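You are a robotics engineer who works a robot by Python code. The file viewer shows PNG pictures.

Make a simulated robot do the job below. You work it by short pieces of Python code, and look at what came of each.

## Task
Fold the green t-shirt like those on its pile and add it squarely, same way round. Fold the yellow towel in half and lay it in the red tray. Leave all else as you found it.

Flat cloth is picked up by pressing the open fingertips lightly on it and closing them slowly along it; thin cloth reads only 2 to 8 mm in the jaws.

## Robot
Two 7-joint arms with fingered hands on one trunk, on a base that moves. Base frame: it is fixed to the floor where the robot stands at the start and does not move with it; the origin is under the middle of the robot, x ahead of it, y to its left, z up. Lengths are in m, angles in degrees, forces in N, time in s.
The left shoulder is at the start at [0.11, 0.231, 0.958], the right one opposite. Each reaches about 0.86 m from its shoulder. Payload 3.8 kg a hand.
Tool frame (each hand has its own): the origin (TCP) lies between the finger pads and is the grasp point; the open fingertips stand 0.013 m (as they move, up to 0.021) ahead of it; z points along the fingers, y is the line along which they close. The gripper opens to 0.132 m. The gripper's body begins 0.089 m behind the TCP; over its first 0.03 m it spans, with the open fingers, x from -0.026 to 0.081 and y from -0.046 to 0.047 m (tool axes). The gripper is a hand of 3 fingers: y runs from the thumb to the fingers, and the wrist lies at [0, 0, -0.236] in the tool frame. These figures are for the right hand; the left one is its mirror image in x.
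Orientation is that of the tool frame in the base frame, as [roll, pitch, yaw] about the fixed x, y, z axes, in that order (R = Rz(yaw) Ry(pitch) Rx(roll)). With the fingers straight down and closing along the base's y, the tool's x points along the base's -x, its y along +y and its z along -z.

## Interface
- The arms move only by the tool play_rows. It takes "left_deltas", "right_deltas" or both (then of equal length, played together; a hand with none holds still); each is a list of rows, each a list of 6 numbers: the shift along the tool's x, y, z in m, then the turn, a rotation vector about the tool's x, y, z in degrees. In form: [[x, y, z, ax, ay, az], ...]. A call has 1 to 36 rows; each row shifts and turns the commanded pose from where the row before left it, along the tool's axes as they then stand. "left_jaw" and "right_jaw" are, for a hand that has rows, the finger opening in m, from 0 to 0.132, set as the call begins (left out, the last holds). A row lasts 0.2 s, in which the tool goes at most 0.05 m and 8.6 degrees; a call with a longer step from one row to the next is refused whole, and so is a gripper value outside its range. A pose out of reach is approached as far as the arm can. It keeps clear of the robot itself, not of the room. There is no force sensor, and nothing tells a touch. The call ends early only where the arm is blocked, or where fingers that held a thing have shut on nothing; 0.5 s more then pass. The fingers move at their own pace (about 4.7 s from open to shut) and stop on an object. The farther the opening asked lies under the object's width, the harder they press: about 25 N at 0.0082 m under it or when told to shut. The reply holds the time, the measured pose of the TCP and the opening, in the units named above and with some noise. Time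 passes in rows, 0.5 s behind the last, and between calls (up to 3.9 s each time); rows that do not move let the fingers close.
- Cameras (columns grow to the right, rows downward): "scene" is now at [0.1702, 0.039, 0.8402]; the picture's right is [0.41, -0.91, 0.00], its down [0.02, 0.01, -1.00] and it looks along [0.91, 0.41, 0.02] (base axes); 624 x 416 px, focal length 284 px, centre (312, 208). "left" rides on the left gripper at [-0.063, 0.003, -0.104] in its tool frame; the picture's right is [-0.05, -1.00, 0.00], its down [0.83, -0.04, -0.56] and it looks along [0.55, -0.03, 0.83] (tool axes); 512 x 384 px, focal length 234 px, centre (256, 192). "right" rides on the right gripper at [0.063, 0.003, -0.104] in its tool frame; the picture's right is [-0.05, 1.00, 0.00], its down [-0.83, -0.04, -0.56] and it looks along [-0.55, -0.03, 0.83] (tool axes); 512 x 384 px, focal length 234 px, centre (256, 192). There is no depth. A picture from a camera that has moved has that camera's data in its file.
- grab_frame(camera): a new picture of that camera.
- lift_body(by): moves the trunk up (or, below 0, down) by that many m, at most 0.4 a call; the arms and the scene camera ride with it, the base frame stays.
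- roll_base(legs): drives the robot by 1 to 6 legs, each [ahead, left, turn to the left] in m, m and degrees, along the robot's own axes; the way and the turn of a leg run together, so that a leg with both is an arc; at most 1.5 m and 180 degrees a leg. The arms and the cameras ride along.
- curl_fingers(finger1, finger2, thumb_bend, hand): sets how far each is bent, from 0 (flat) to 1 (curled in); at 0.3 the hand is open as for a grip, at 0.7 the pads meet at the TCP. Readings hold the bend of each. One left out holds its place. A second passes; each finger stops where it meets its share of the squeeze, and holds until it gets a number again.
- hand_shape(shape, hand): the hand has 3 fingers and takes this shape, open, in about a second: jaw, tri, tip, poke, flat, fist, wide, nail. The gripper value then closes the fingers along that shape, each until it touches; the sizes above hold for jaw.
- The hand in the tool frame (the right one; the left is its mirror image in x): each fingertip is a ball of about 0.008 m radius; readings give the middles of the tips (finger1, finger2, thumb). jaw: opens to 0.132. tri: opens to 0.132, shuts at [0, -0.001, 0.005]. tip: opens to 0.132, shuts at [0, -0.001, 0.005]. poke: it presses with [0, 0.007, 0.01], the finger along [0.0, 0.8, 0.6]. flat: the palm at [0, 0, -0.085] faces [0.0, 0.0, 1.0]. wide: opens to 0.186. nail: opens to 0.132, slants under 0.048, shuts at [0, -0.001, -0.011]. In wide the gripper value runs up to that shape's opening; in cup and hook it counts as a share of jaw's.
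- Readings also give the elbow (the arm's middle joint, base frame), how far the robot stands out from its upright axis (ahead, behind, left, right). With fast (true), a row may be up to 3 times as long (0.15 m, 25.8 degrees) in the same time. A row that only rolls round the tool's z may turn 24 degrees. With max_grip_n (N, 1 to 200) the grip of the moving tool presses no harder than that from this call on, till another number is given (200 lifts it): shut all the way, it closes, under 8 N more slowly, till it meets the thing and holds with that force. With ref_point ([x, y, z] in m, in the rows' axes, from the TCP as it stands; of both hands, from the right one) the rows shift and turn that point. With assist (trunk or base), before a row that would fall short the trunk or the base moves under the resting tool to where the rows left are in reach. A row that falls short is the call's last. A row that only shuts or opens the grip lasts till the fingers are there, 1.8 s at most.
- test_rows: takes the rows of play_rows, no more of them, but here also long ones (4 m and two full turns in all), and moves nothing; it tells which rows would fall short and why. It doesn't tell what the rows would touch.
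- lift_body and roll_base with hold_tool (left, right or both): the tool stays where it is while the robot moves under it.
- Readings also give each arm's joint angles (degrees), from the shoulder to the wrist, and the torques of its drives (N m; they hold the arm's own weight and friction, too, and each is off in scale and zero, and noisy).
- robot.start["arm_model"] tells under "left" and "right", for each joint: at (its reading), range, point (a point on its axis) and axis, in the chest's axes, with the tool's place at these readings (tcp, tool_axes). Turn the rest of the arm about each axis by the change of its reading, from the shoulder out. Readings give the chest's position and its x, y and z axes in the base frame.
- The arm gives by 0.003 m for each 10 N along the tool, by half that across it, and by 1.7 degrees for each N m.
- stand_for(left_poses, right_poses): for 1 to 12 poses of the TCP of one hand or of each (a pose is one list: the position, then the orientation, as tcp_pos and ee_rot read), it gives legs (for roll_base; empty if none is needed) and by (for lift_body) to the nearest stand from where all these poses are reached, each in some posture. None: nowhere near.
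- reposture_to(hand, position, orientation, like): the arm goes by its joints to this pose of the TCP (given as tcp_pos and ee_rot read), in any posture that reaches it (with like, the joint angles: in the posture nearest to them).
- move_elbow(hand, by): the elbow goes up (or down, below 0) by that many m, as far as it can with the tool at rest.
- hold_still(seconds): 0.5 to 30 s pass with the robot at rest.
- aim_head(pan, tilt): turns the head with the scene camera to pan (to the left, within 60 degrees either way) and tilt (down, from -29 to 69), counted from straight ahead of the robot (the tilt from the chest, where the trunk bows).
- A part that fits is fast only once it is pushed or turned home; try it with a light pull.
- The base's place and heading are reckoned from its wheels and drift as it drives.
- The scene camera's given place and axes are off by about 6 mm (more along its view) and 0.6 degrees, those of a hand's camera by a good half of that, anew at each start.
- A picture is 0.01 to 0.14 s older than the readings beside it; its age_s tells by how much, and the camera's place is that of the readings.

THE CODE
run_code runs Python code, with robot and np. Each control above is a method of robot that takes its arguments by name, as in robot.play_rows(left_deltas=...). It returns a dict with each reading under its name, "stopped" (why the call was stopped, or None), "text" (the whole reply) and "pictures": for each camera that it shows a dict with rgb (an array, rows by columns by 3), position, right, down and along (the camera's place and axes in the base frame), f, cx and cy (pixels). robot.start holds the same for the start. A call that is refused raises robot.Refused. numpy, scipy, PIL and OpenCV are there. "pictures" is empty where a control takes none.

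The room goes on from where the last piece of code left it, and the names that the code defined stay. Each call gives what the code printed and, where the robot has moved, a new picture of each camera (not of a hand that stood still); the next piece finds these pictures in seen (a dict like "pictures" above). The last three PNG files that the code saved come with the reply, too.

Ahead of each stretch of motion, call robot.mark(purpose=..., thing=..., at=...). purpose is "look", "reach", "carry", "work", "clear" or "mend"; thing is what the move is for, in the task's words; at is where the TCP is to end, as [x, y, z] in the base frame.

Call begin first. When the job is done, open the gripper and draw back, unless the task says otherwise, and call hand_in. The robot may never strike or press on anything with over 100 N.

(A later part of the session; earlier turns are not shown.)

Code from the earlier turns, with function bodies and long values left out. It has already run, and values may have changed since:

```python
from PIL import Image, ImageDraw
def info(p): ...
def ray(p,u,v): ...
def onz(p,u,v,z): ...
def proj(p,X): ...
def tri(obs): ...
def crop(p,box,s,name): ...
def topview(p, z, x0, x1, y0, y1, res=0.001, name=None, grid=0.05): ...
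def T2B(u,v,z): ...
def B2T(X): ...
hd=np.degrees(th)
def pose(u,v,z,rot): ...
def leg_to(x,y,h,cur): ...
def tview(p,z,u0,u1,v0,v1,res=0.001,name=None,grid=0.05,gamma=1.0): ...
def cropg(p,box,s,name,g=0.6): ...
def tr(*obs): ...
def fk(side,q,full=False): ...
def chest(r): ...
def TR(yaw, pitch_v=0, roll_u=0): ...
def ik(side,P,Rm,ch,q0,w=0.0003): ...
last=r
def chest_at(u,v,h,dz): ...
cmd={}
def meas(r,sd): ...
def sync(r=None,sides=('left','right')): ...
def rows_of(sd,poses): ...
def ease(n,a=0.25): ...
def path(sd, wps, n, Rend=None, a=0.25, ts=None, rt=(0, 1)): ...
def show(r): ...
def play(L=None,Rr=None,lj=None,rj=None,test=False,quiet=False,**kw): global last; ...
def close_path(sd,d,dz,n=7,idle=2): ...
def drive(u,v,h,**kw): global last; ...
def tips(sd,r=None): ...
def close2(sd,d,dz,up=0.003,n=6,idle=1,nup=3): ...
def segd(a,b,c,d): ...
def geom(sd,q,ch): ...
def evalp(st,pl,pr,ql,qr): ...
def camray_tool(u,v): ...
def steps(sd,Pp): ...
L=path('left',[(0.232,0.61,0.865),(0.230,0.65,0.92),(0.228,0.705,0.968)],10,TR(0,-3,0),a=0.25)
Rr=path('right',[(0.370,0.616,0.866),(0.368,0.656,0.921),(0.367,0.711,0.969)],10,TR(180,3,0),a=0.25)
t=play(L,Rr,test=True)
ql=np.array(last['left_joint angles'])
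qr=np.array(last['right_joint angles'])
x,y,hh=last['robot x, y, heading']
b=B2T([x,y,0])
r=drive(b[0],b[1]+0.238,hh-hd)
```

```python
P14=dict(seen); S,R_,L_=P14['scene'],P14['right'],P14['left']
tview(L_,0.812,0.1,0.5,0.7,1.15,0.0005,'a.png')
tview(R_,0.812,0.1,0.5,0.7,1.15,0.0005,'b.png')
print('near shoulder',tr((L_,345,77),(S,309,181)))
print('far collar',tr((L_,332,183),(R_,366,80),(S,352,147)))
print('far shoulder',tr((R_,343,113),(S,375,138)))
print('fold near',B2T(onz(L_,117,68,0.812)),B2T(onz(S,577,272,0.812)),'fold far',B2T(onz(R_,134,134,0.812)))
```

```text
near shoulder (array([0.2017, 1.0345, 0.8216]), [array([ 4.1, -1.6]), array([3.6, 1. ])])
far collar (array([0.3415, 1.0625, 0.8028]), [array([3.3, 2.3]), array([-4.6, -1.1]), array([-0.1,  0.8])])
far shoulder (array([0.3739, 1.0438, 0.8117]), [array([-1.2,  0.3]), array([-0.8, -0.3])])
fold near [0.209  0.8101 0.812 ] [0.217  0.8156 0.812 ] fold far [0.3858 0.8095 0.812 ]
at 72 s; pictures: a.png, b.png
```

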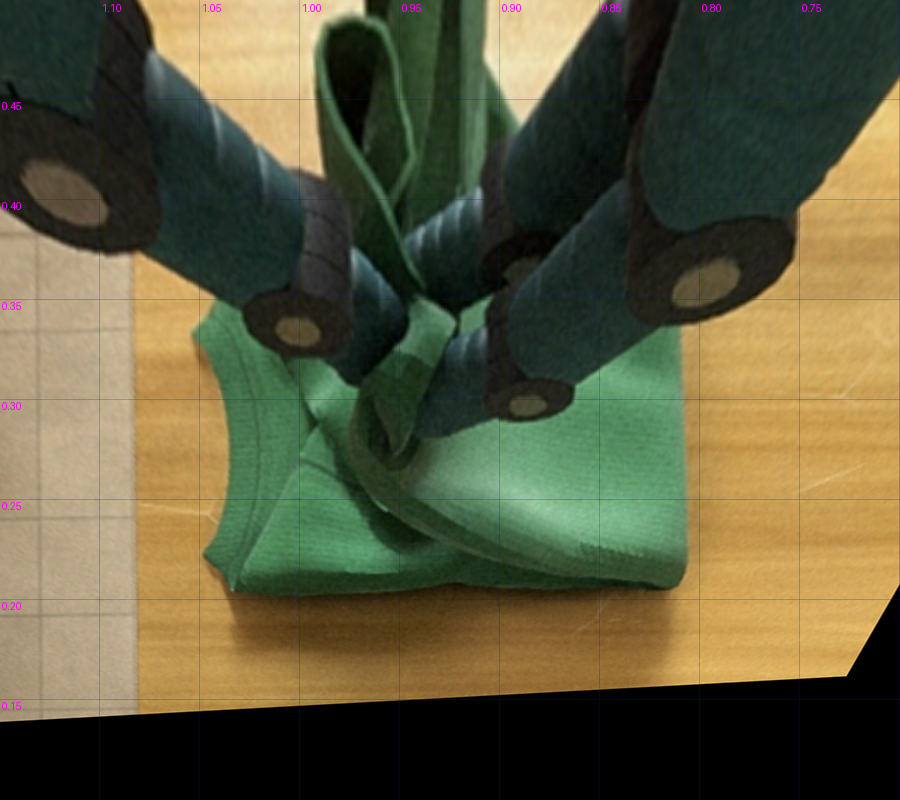

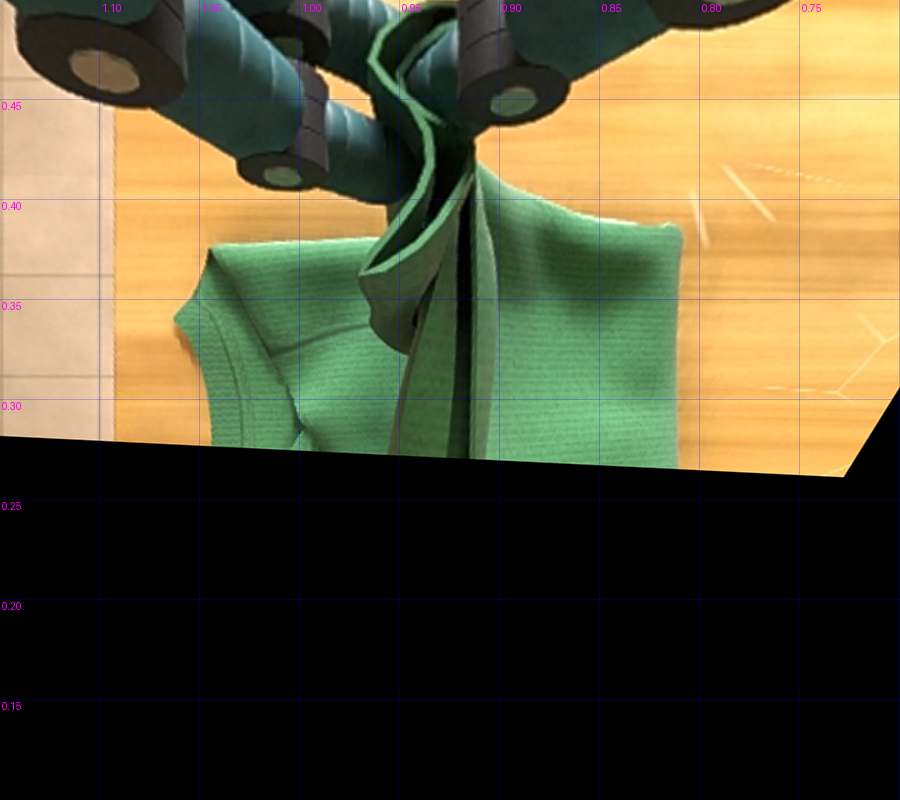

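```python
L=path('left',[(0.226,0.982,0.925),(0.223,1.003,0.88),(0.222,1.010,0.838)],9,TR(0,-3,-18),a=0.25)
Rr=path('right',[(0.365,0.989,0.926),(0.362,1.011,0.881),(0.360,1.018,0.839)],9,TR(180,3,-18),a=0.25)
t=play(L,Rr,test=True)
if 'every row' in t['text']: r=play(L,Rr)
```

```text
every row is in reach
left fingertips at the last pose, as now bent (base frame): [[0.917, 1.004, 0.834], [0.941, 1.001, 0.836], [0.931, 1.014, 0.831]]
right fingertips at the last pose, as now bent (base frame): [[1.055, 0.997, 0.833], [1.079, 0.993, 0.833], [1.065, 0.983, 0.837]]
t 74.3 stopped None base [0.5111, 0.8479, 24.8] chest [0.5335, 0.8616, 1.1179]
left T [0.222  1.0104 0.8385] err mm [-0.   0.4  0.5] rot err [-0.   0.2  0.2] gap 0.0 tips [[-0.0118, 0.0062, 0.0058], [0.0122, 0.0053, 0.0048], [0.0004, -0.0065, 0.0046]] 
   q [109.6, 41.9, -89.8, 96.0, -74.4, 60.5, 127.2] tq [16.52, 4.23, 6.0, 0.35, 0.18, -0.11, 0.15]
right T [0.3597 1.0179 0.8392] err mm [-0.3 -0.1  0.2] rot err [ 0.1  0.1 -0.1] gap 0.0 tips [[0.0123, 0.0042, 0.0057], [-0.0116, 0.003, 0.005], [0.0008, -0.0091, 0.0055]] 
   q [105.6, 29.6, -80.8, 54.5, 92.6, -99.9, -8.6] tq [17.62, 6.37, 4.55, -0.26, -0.03, -0.21, -0.09]
at 74 s; pictures: scene, right, left
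```

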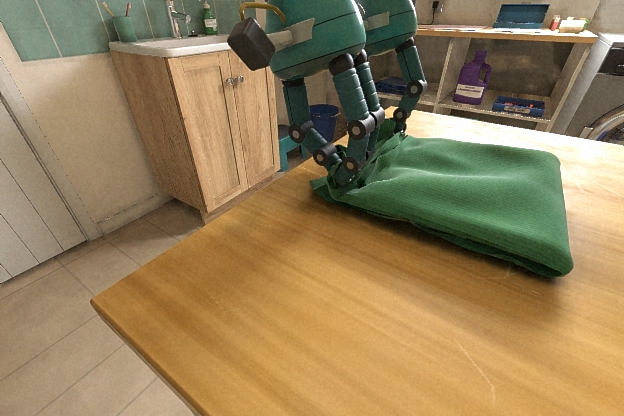

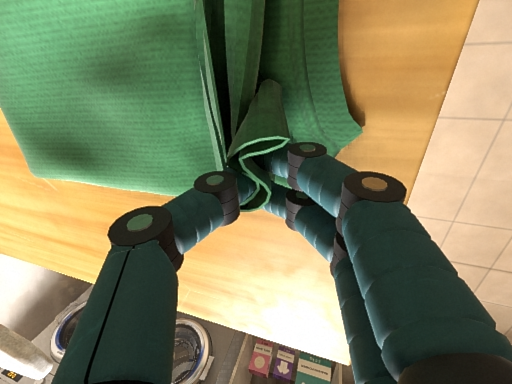

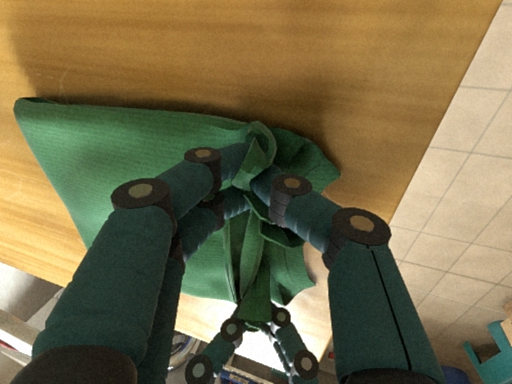

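```python
robot.mark(purpose="reach", thing="folded green t-shirt, collar end", at=list(T2B(0.358,1.045,0.825)))
L=path('left',[(0.222,1.042,0.840)],9,TR(0,-3,-5),a=0.1)
Rr=path('right',[(0.358,1.049,0.841)],9,TR(180,3,-5),a=0.1)
t=play(L,Rr,test=True)
if 'every row' in t['text']: r=play(L,Rr,0.046,0.046); print(tips('left'));print(tips('right'))
```

```text
every row is in reach
left fingertips at the last pose, as now bent (base frame): [[0.922, 1.036, 0.834], [0.946, 1.033, 0.837], [0.936, 1.047, 0.835]]
right fingertips at the last pose, as now bent (base frame): [[1.059, 1.03, 0.835], [1.082, 1.025, 0.835], [1.068, 1.015, 0.837]]
t 76.5 stopped None base [0.5111, 0.8478, 24.8] chest [0.5338, 0.8615, 1.1174]
left T [0.222  1.042  0.8403] err mm [-0.  -0.   0.3] rot err [-0.  -0.1 -0.1] gap 0.0466 tips [[-0.0124, 0.0308, 0.0051], [0.0117, 0.0314, 0.0048], [-0.0009, -0.0317, 0.0043]] 
   q [115.5, 40.4, -94.7, 97.6, -81.8, 65.1, 134.4] tq [16.64, 4.15, 5.87, -0.82, -0.07, 0.0, 0.11]
right T [0.3579 1.0478 0.8407] err mm [-0.1 -1.2 -0.3] rot err [-0.3 -0.   0.1] gap 0.0456 tips [[0.0115, 0.0317, 0.0052], [-0.0117, 0.0301, 0.0066], [-0.0005, -0.0321, 0.0034]] 
   q [104.6, 34.7, -78.2, 62.9, 93.0, -89.2, -5.2] tq [17.1, 5.31, 5.6, -0.03, 0.11, -0.1, -0.04]
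[[0.2097 1.0109 0.8372]
 [0.2337 1.0103 0.8389]
 [0.2215 1.0732 0.8332]]
[[0.3459 1.0788 0.8332]
 [0.369  1.0772 0.8307]
 [0.3584 1.0155 0.8403]]
at 77 s; pictures: scene, right, left
```

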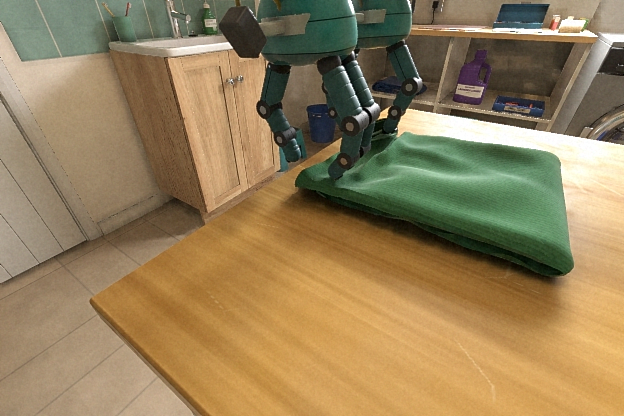

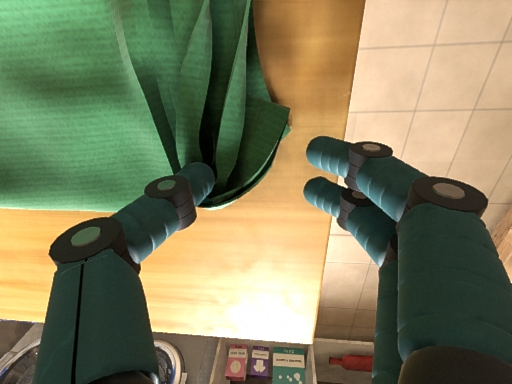

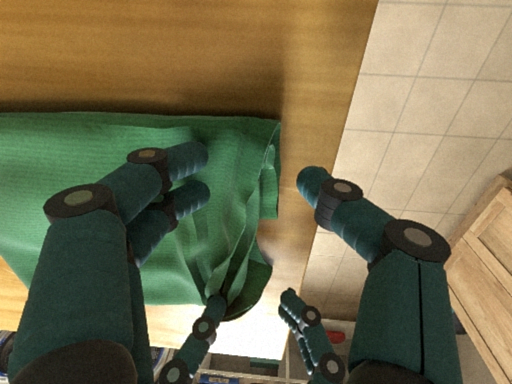

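```python
P15=dict(seen); S,R_,L_=P15['scene'],P15['right'],P15['left']
cropg(R_,(90,0,350,250),5,'a.png',0.7); cropg(L_,(120,90,340,350),5,'b.png',0.7); cropg(S,(270,100,450,230),7,'c.png',0.7)
print(B2T(onz(L_,280,120,0.82)),B2T(onz(L_,278,215,0.82)),B2T(onz(R_,290,108,0.82)),B2T(onz(R_,265,175,0.82)))
```

```text
[0.1946 1.0516 0.82  ] [0.2598 1.0572 0.82  ] [0.3258 1.063  0.82  ] [0.3642 1.0492 0.82  ]
at 77 s; pictures: a.png, b.png, c.png
```

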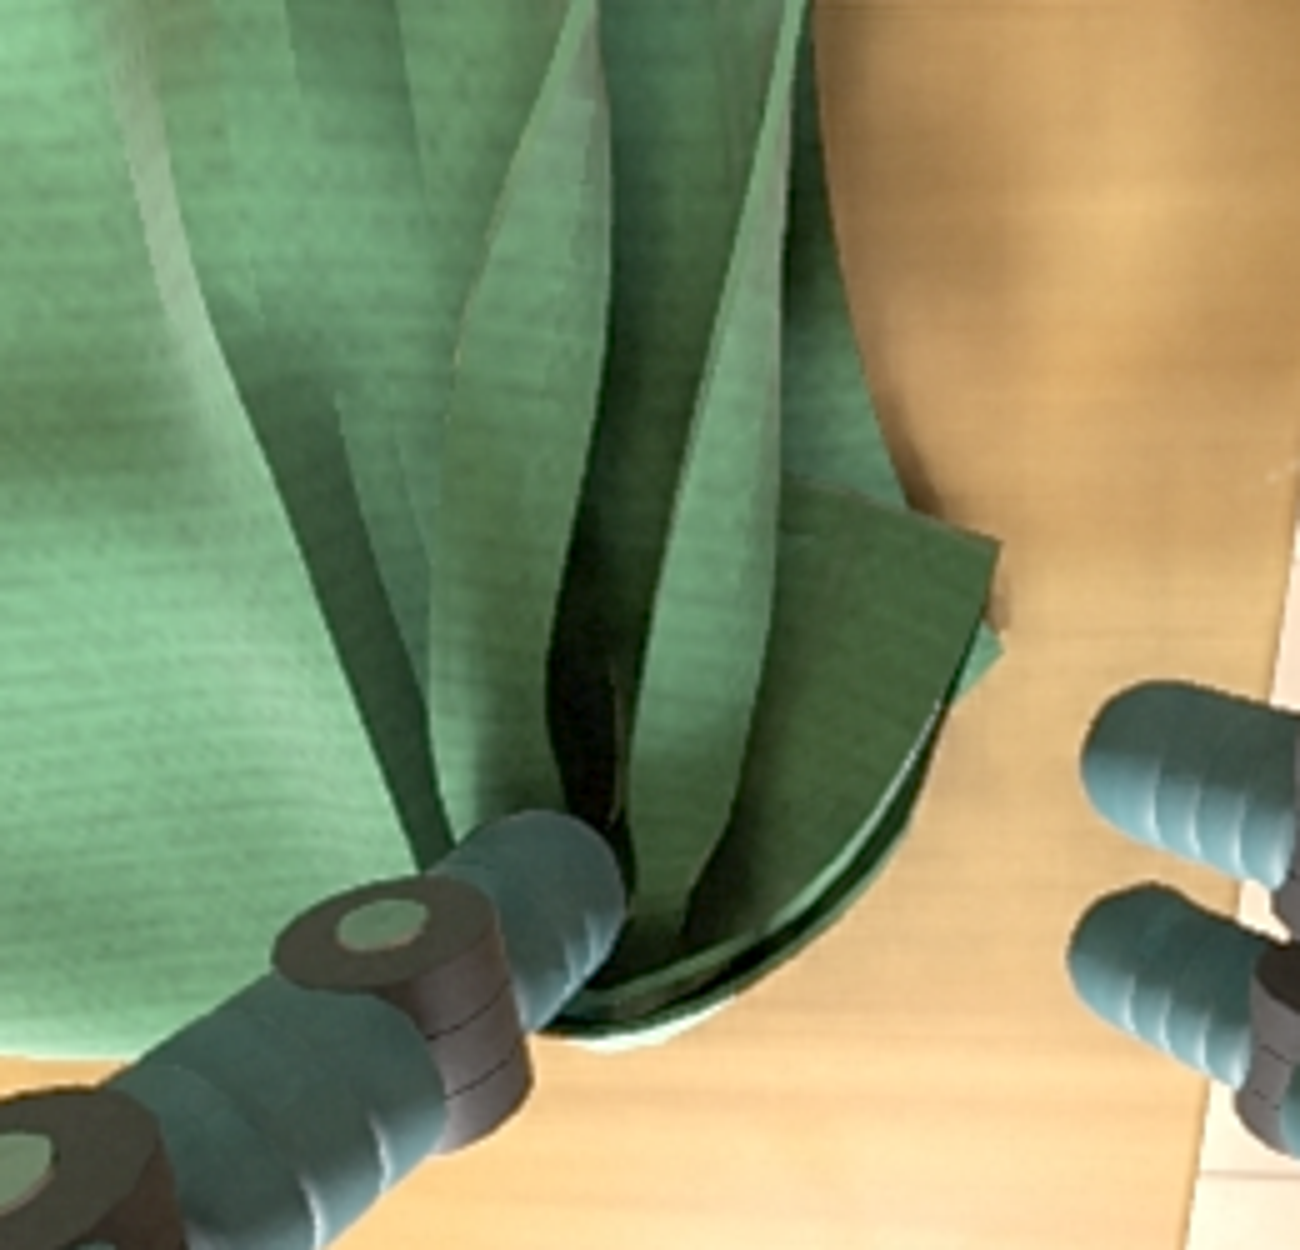

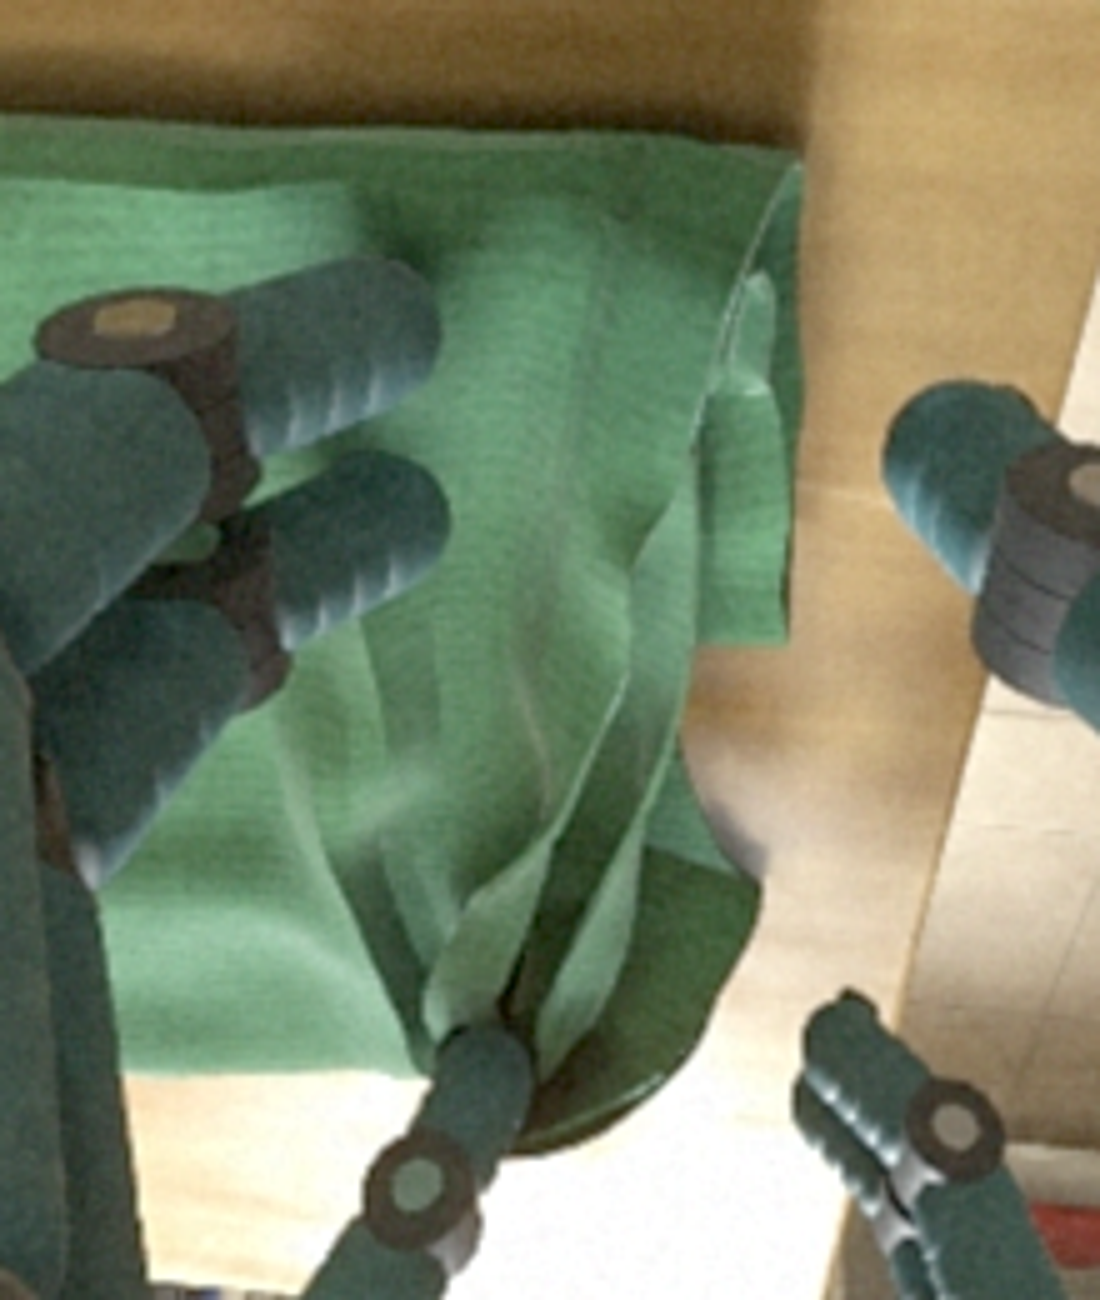

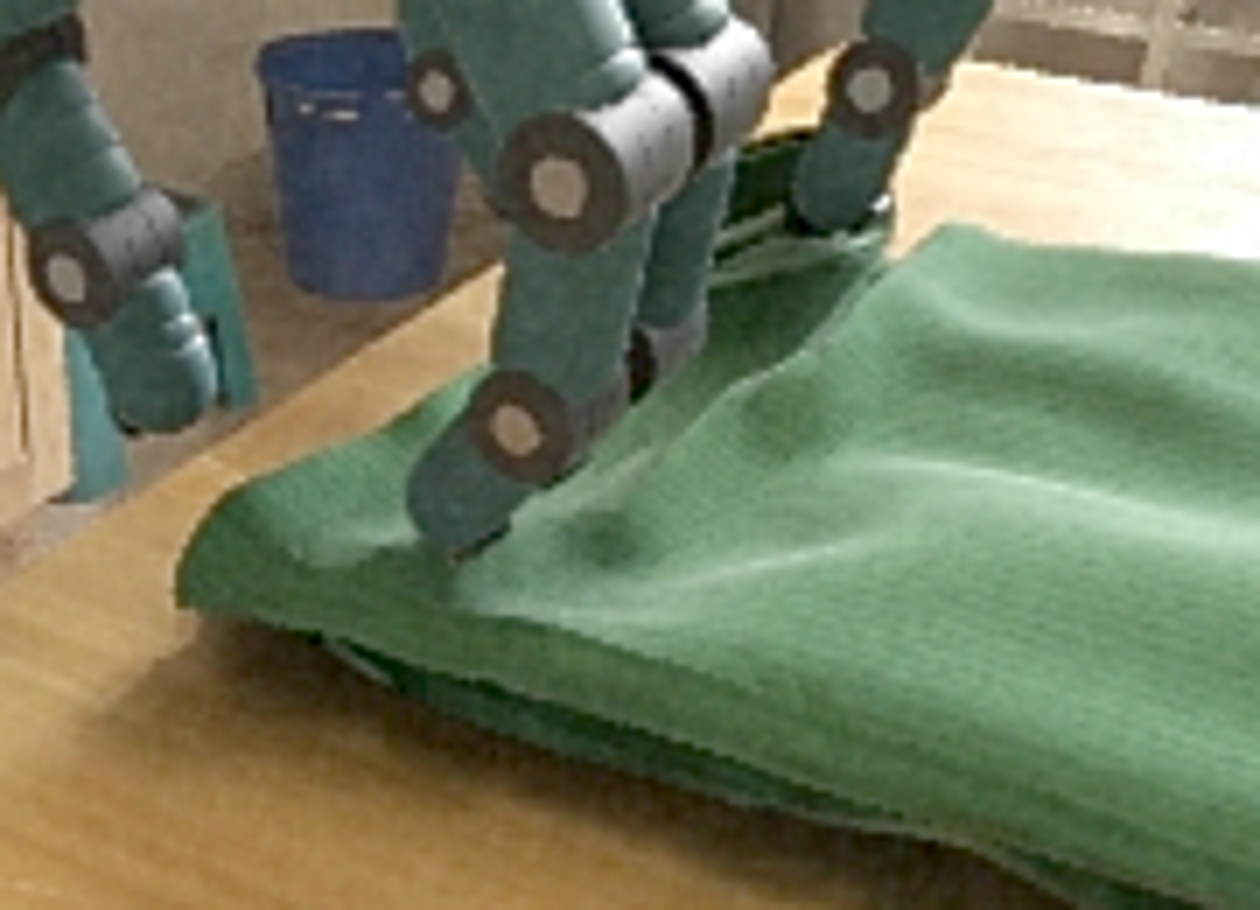

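```python
robot.mark(purpose="work", thing="green t-shirt, smooth the hem corner", at=list(T2B(0.361,1.08,0.845)))
Rr=path('right',[(0.361,1.065,0.839),(0.363,1.082,0.841)],5,TR(180,3,-3),a=0.3)
r=play(None,Rr); print(tips('right'))
```

```text
t 78.1 stopped None base [0.5111, 0.8478, 24.8] chest [0.5338, 0.8615, 1.1174]
left T [0.2221 1.0418 0.8402] err mm [ 0.1 -0.2  0.2] rot err [-0.  -0.1 -0.1] gap 0.0466 tips [[-0.0124, 0.0308, 0.0051], [0.0117, 0.0314, 0.0048], [-0.0009, -0.0317, 0.0043]] 
   q [115.5, 40.4, -94.7, 97.6, -81.8, 65.1, 134.4] tq [16.33, 4.39, 6.22, -0.56, 0.01, -0.07, 0.07]
right T [0.3621 1.0814 0.8407] err mm [-0.9 -0.6 -0.3] rot err [-0.1  0.2 -0.1] gap 0.0456 tips [[0.0115, 0.0317, 0.0052], [-0.0117, 0.0301, 0.0066], [-0.0005, -0.0321, 0.0034]] 
   q [105.5, 28.8, -77.2, 52.6, 92.5, -88.2, -9.4] tq [17.72, 6.13, 4.86, -0.13, 0.08, 0.01, -0.1]
[[0.3503 1.1128 0.8344]
 [0.3734 1.1111 0.8318]
 [0.3625 1.0492 0.839 ]]
at 78 s; pictures: scene, right
```

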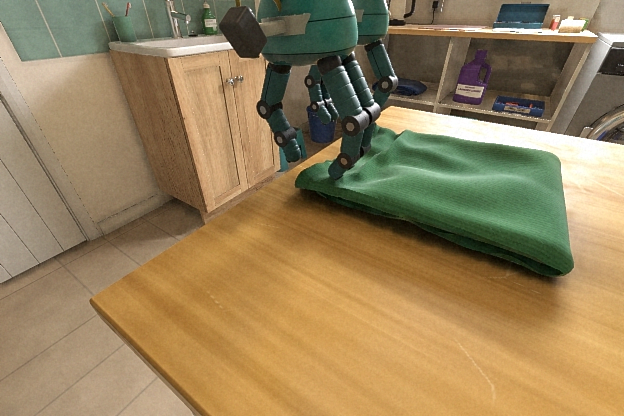

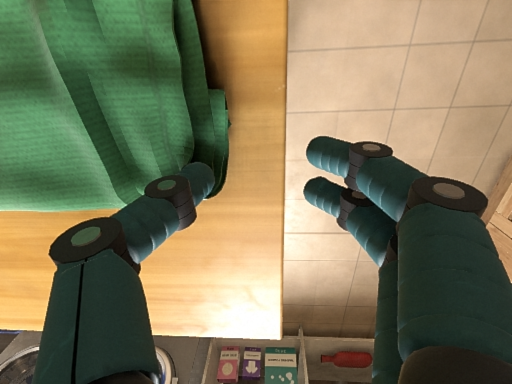

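```python
robot.mark(purpose="reach", thing="folded green t-shirt, collar end", at=list(T2B(0.357,1.046,0.823)))
L=path('left',[(0.224,1.040,0.845),(0.225,1.038,0.838),(0.226,1.038,0.8218)],8,TR(0,-3,-16),a=0.25,ts=[0,.3,.6,1],rt=(0,0.8))
Rr=path('right',[(0.361,1.074,0.853),(0.358,1.050,0.849),(0.357,1.046,0.8232)],8,TR(180,3,-16),a=0.25,ts=[0,.25,.6,1],rt=(0,0.8))
t=play(L,Rr,test=True)
if 'every row' in t['text']: r=play(L,Rr); print(tips('left'));print(tips('right'))
```

```text
every row is in reach
left fingertips at the last pose, as now bent (base frame): [[0.921, 1.007, 0.825], [0.945, 1.003, 0.827], [0.944, 1.065, 0.809]]
right fingertips at the last pose, as now bent (base frame): [[1.061, 1.052, 0.81], [1.084, 1.047, 0.808], [1.063, 0.99, 0.828]]
t 80.1 stopped None base [0.5111, 0.8479, 24.8] chest [0.5334, 0.8615, 1.1176]
left T [0.2264 1.038  0.8241] err mm [ 0.4 -0.   2.3] rot err [0. 0. 0.] gap 0.0463 tips [[-0.0124, 0.0308, 0.0051], [0.0117, 0.0314, 0.0048], [0.0001, -0.031, 0.0041]] 
   q [108.4, 42.7, -90.7, 93.6, -75.7, 61.0, 123.9] tq [15.62, 3.08, 5.2, 0.31, 0.1, -0.18, 0.1]
right T [0.3566 1.0461 0.8245] err mm [-0.4  0.1  1.3] rot err [-0.1 -0.2 -0.1] gap 0.0455 tips [[0.0115, 0.0317, 0.0052], [-0.0117, 0.03, 0.0057], [-0.0005, -0.0321, 0.0034]] 
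   q [105.6, 23.7, -80.8, 45.7, 91.3, -97.6, -11.5] tq [15.16, 5.22, 3.51, 0.14, 0.31, -0.28, -0.08]
[[0.2139 1.007  0.827 ]
 [0.2379 1.0065 0.8287]
 [0.2271 1.0667 0.8116]]
[[0.3445 1.0752 0.8113]
 [0.3677 1.0734 0.8101]
 [0.3574 1.0144 0.8301]]
at 80 s; pictures: scene, right, left
```

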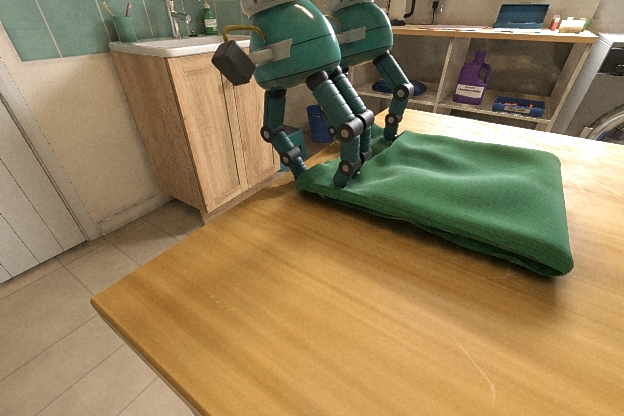

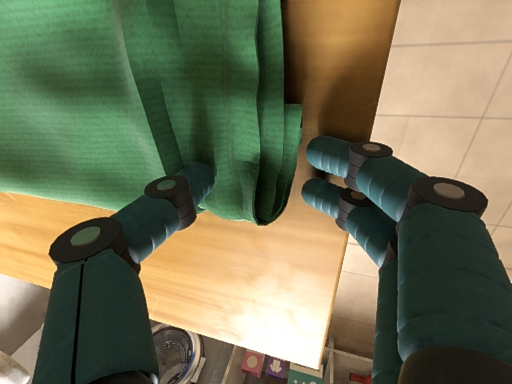

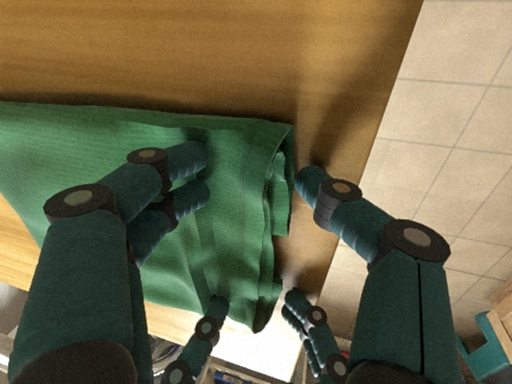

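```python
def close3(sd,d,zs):
    p0=B2T(cmd[sd][0]); Rm=cmd[sd][1]; n=8
    return [(T2B(*(p0+np.array([d[0]*min((i+1)/n,1),d[1]*min((i+1)/n,1),z]))),Rm) for i,z in enumerate(zs)]
zs=np.array([-0.5,-1.1,-1.7,-2.2,-2.2,-1.5,-0.5,1,3,5,6,6])*1e-3
robot.mark(purpose="work", thing="folded green t-shirt, pinch all layers", at=list(T2B(0.357,1.024,0.829)))
r=play(close3('left',(0,-0.021),zs),close3('right',(0,-0.021),zs),0.0,0.0); print(tips('left'));print(tips('right'))
```

```text
t 83.0 stopped None base [0.5111, 0.8478, 24.8] chest [0.5338, 0.8615, 1.1174]
left T [0.2259 1.0164 0.8286] err mm [-0.1 -0.6  0.8] rot err [-0.1 -0.   0. ] gap 0.0 tips [[-0.0117, 0.008, 0.0059], [0.0112, 0.0076, 0.0062], [0.0005, -0.0102, 0.0042]] 
   q [110.3, 41.0, -91.7, 95.0, -75.5, 59.9, 127.1] tq [15.93, 3.87, 6.2, -0.32, 0.09, -0.1, 0.07]
right T [0.3564 1.0242 0.8291] err mm [-0.6 -0.8 -0.1] rot err [-0.2 -0.1 -0.1] gap 0.0 tips [[0.012, 0.0062, 0.0062], [-0.0112, 0.004, 0.0066], [0.0004, -0.0116, 0.0048]] 
   q [105.5, 29.6, -82.1, 55.4, 93.3, -97.0, -7.7] tq [17.43, 5.56, 4.76, -0.52, 0.07, -0.26, -0.1]
[[0.2144 1.0071 0.8245]
 [0.2373 1.0074 0.8253]
 [0.2267 1.025  0.8218]]
[[0.344  1.0284 0.822 ]
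 [0.3672 1.0262 0.8211]
 [0.3559 1.0117 0.8277]]
at 83 s; pictures: scene, right, left
```

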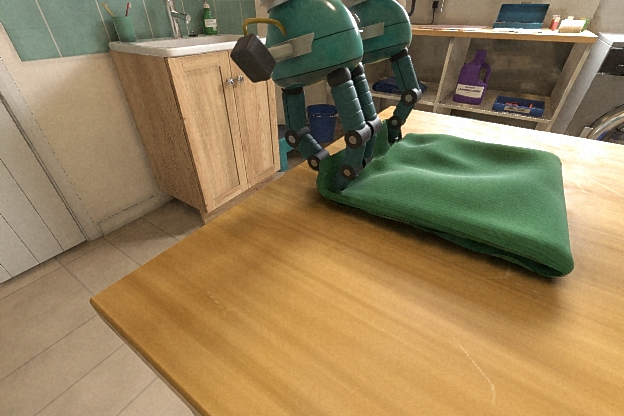

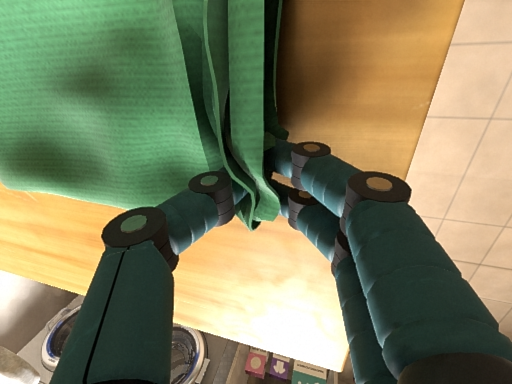

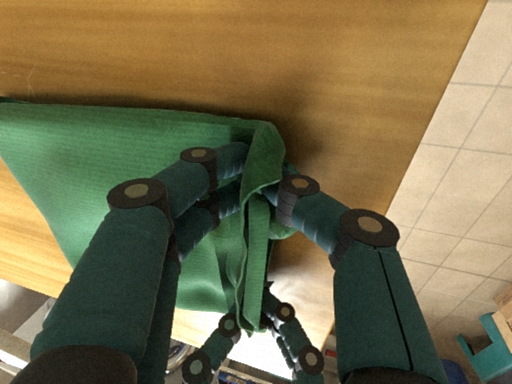

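```python
robot.mark(purpose="carry", thing="folded green t-shirt, to its pile", at=list(T2B(0.07,0.34,0.87)))
L=path('left',[(0.226,1.005,0.86),(0.226,0.965,0.915)],7,TR(0,-3,-10),a=0.3)
Rr=path('right',[(0.358,1.013,0.86),(0.359,0.972,0.915)],7,TR(180,3,-10),a=0.3)
r=play(L,Rr)
```

```text
t 84.8 stopped None base [0.5111, 0.8479, 24.8] chest [0.5336, 0.8614, 1.1186]
left T [0.2264 0.9644 0.915 ] err mm [ 0.4 -0.6  0. ] rot err [-0.3 -0.   0.2] gap 0.0 tips [[-0.0117, 0.008, 0.0059], [0.0112, 0.0076, 0.0062], [0.0005, -0.0102, 0.0042]] 
   q [122.0, 36.3, -88.7, 97.7, -72.7, 67.6, 139.1] tq [16.03, 4.9, 6.66, -1.17, 0.14, -0.11, 0.06]
right T [0.3583 0.9715 0.9145] err mm [-0.7 -0.5 -0.5] rot err [-0.2  0.2 -0.1] gap 0.0 tips [[0.012, 0.0062, 0.0062], [-0.0112, 0.004, 0.0066], [0.0004, -0.0116, 0.0048]] 
   q [108.1, 48.0, -76.6, 79.3, 98.0, -98.7, -0.5] tq [16.51, 5.59, 6.25, -0.89, 0.23, -0.26, -0.1]
at 85 s; pictures: scene, right, left
```

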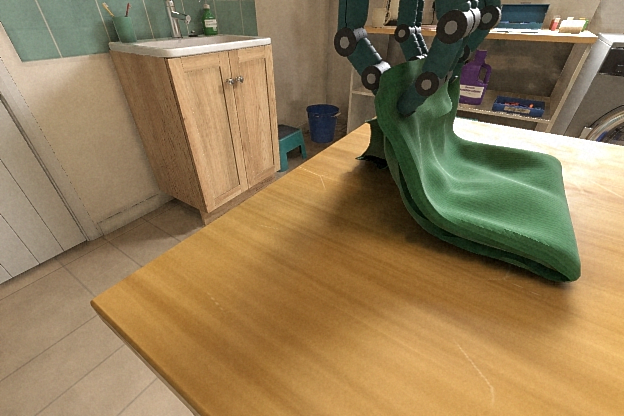

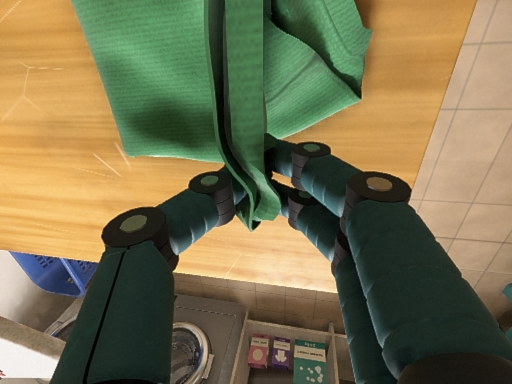

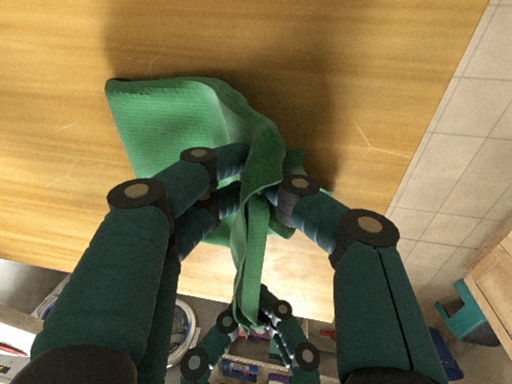

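```python
P16=dict(seen); S,R_,L_=P16['scene'],P16['right'],P16['left']
cropg(R_,(150,0,400,250),5,'a.png',0.7); cropg(L_,(160,60,370,350),4,'b.png',0.7); cropg(S,(330,30,520,260),5,'c.png',0.6)
print(B2T(onz(R_,362,97,0.812)),B2T(onz(R_,372,30,0.808)))
```

```text
[0.3346 1.0361 0.812 ] [0.2911 1.0359 0.808 ]
at 85 s; pictures: a.png, b.png, c.png
```

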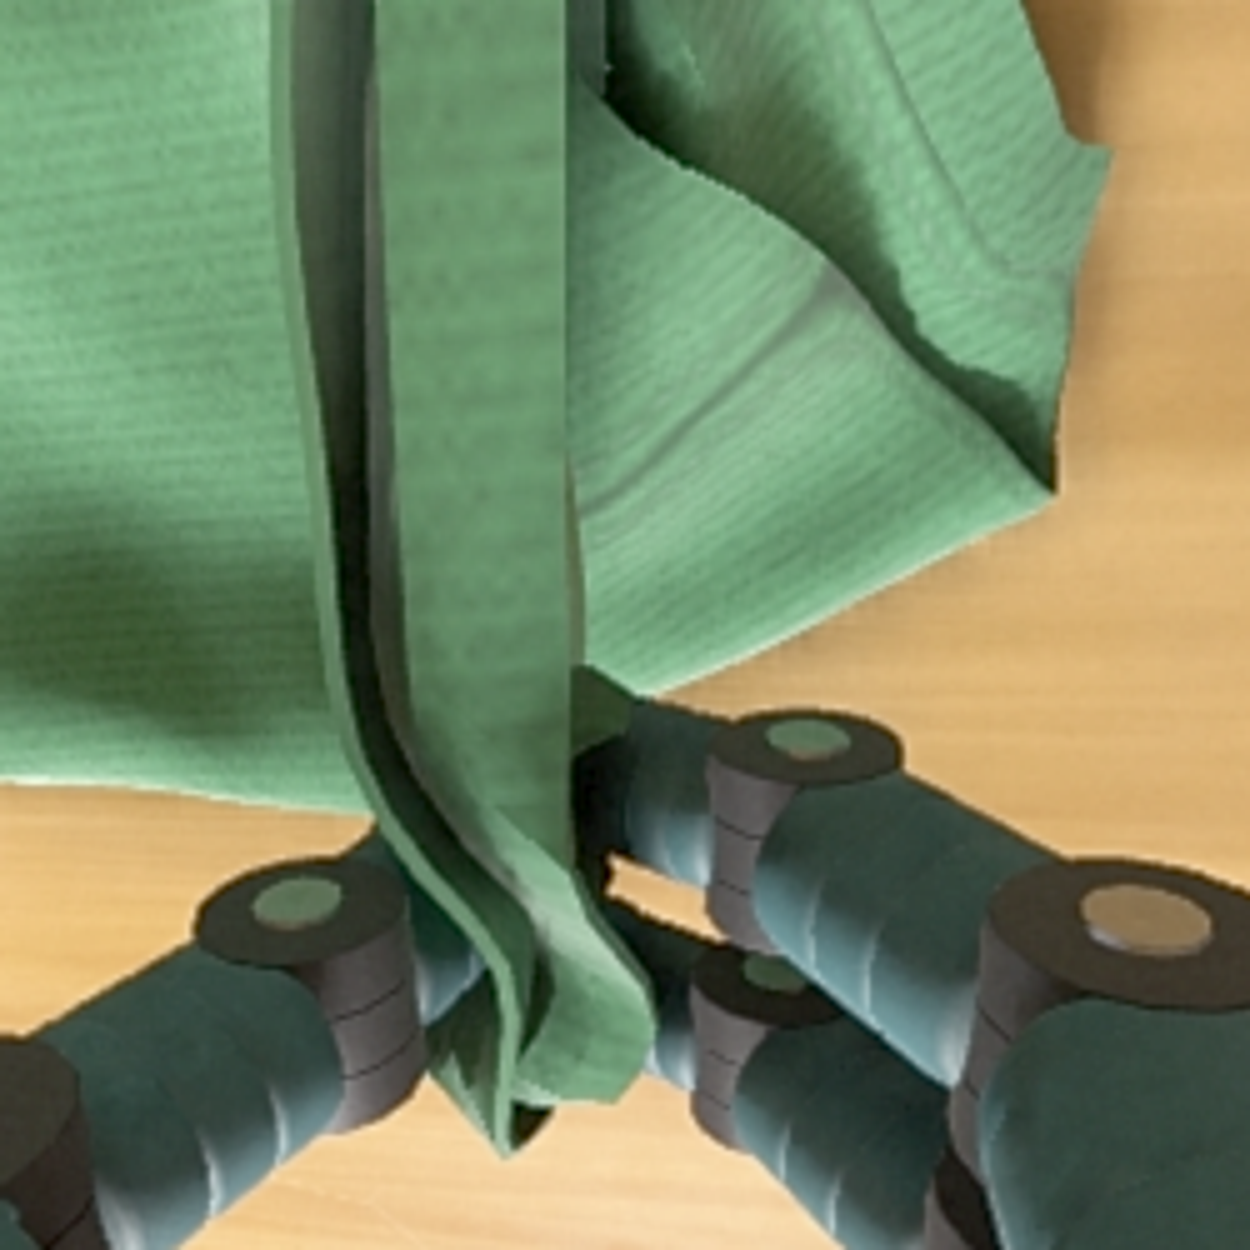

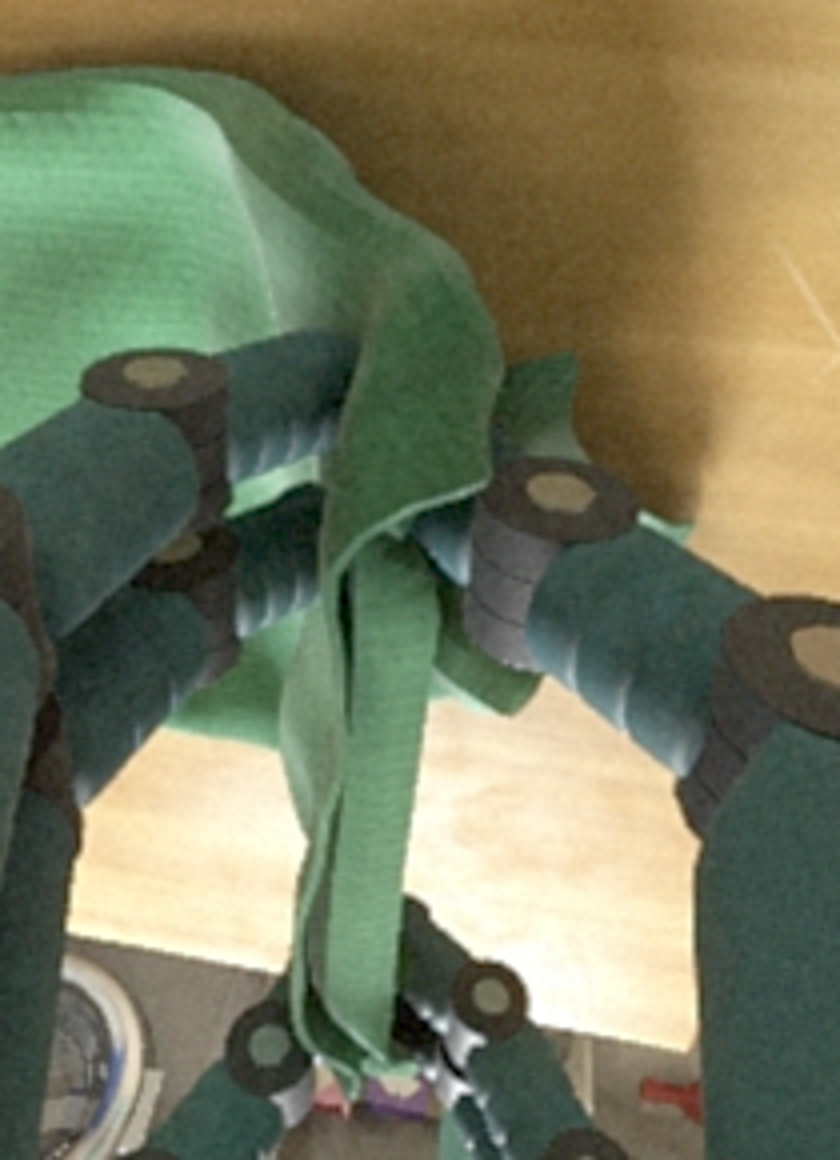

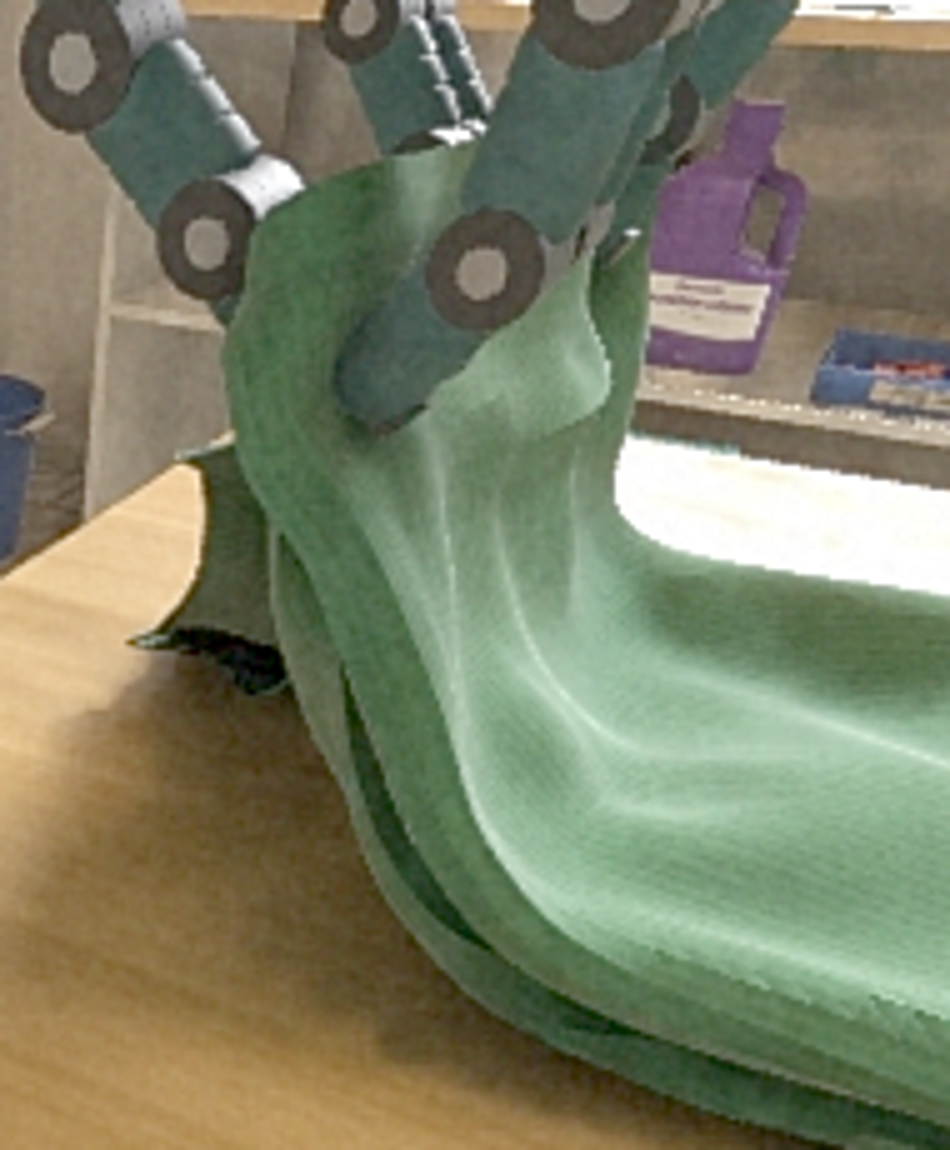

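```python
print('near tip',tr((S,356,158),(L_,304.3,148)))
print('far tip',tr((S,365.6,121.6),(L_,332.5,191),(R_,372,30)))
print('fold near',B2T(onz(L_,105,83,0.812)),B2T(onz(S,580,275,0.812)),'fold far',B2T(onz(R_,124,155,0.812)))
crop(S,(345,100,420,185),14,'a.png')
a=(255*(S['rgb']/255.)**0.45).astype(np.uint8); Image.fromarray(a).crop((345,100,420,185)).resize((1050,1190),Image.BICUBIC).save('a.png')
```

```text
near tip (array([0.2294, 0.9949, 0.8501]), [array([ 6.7, -0.9]), array([ 8.2, -3.7])])
far tip (array([0.284 , 1.0223, 0.8547]), [array([-2.8,  8.8]), array([ 0.7, 19.5]), array([ -3.7, -21.3])])
fold near [0.2111 0.8052 0.812 ] [0.2164 0.8134 0.812 ] fold far [0.389  0.8049 0.812 ]
at 85 s; pictures: a.png
```

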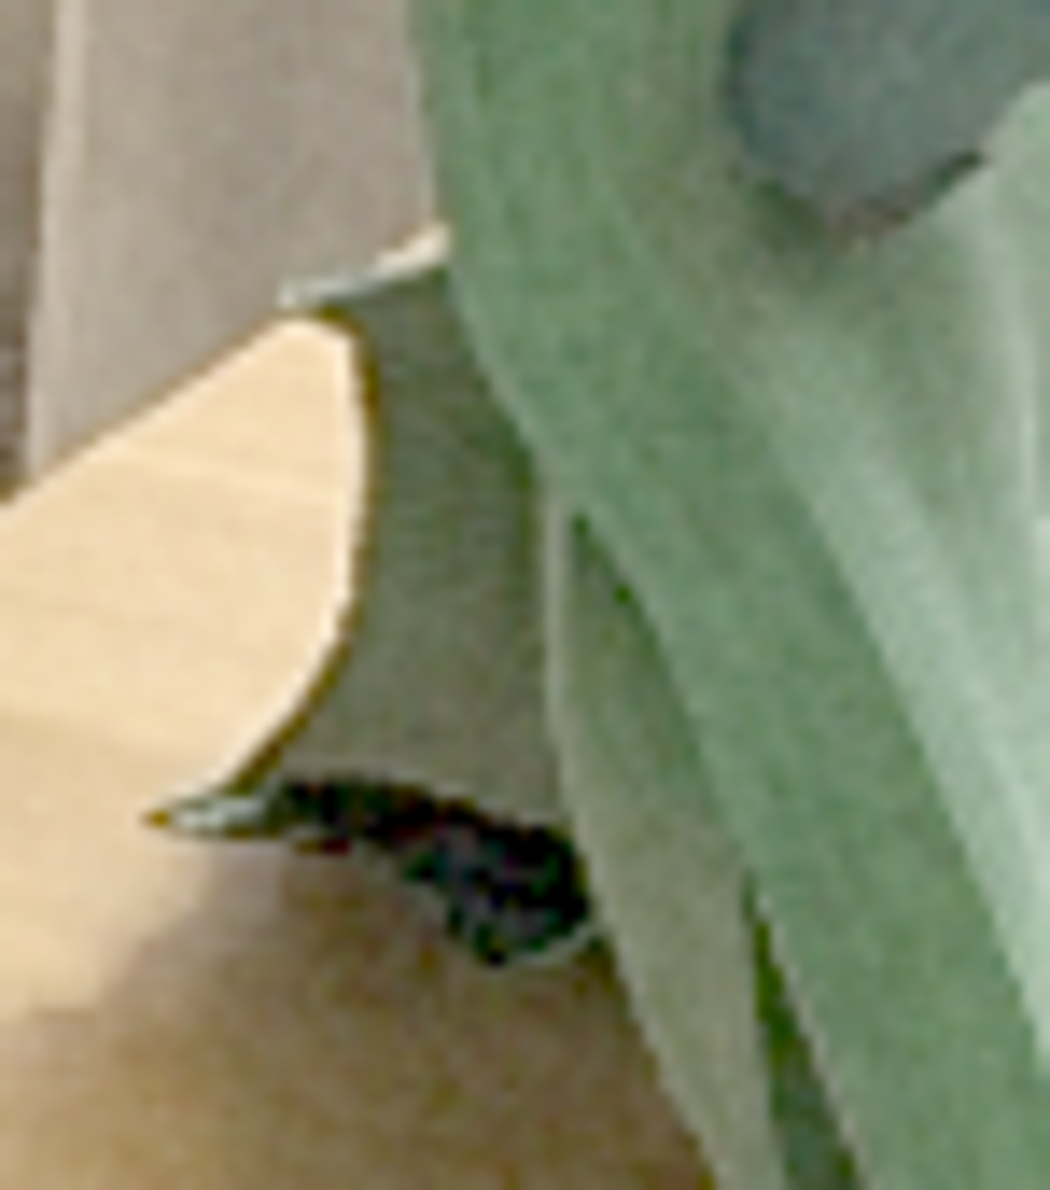

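```python
print('A',tr((S,365.6,121.6),(L_,332.5,191)))
print('B',tr((S,356,158),(L_,304.3,148)))
print('C',tr((S,365.6,121.6),(L_,304.3,148)))
print('D',tr((S,356,158),(R_,372,30)))
print('E',tr((S,356,158),(L_,332.5,191),(R_,372,30)))
print('F',tr((L_,304.3,148),(R_,372,30)), tr((L_,332.5,191),(R_,372,30)), tr((L_,332.5,191),(R_,362,97)))
```

```text
A (array([0.2518, 1.0094, 0.8757]), [array([-3.3,  0.1]), array([-4.8,  1.2])])
B (array([0.2294, 0.9949, 0.8501]), [array([ 6.7, -0.9]), array([ 8.2, -3.7])])
C (array([0.214 , 0.988 , 0.8901]), [array([ 1.2, -0.1]), array([ 1.6, -0.6])])
D (array([0.292 , 1.0328, 0.8156]), [array([-1.2, -0.4]), array([-2.5,  1.1])])
E (array([0.2915, 1.0305, 0.8157]), [array([0.3, 0.1]), array([4.2, 1.1]), array([-5.9,  0.4])])
F (array([0.2819, 1.0194, 0.7654]), [array([20.5, 10.3]), array([-30.5,  -7.9])]) (array([0.2916, 1.0304, 0.8152]), [array([4. , 0.9]), array([-6.3,  0.7])]) (array([0.3471, 1.0495, 0.7331]), [array([2.7, 0.6]), array([-3.7,  0.1])])
at 85 s; pictures: none, as the robot has not moved
```

```python
robot.mark(purpose="mend", thing="folded green t-shirt, set back to regrip", at=list(T2B(0.35,1.015,0.835)))
L=path('left',[(0.222,0.983,0.885),(0.219,0.995,0.858)],6,TR(0,-3,-14),a=0.3)
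Rr=path('right',[(0.355,0.991,0.887),(0.352,1.003,0.864)],6,TR(180,3,-14),a=0.3)
r=play(L,Rr,quiet=True)
```

```text
at 87 s; pictures: scene, right, left
```

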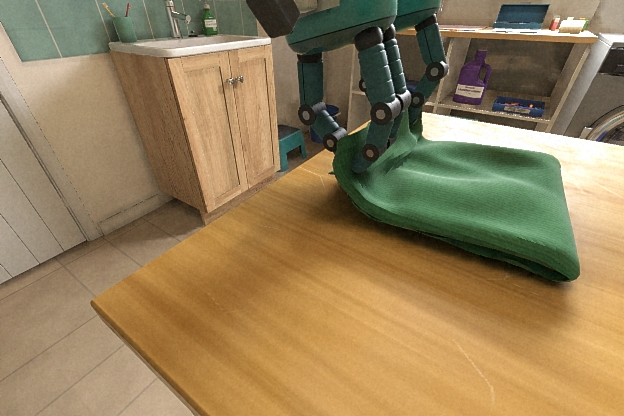

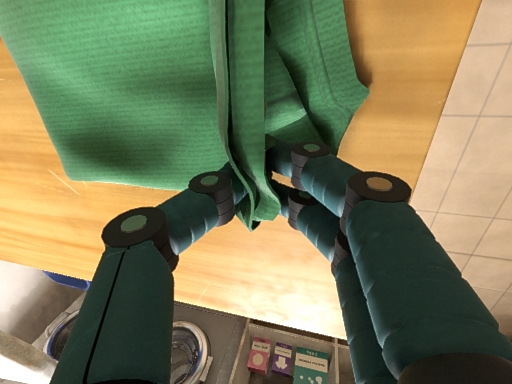

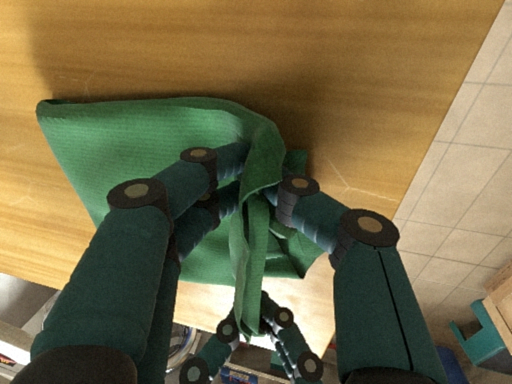

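```python
P17=dict(seen); S,R_,L_=P17['scene'],P17['right'],P17['left']
print('far tip',B2T(onz(R_,369,91,0.808)),'far shoulder',B2T(onz(R_,335,150,0.812)),B2T(onz(L_,303,278,0.812)))
cropg(R_,(180,0,400,250),5,'a.png',0.7); cropg(L_,(170,90,370,350),5,'b.png',0.7); cropg(S,(300,80,450,240),7,'c.png',0.55)
```

```text
far tip [0.3164 1.0554 0.808 ] far shoulder [0.3516 1.0409 0.812 ] [0.3544 1.0365 0.812 ]
at 87 s; pictures: a.png, b.png, c.png
```

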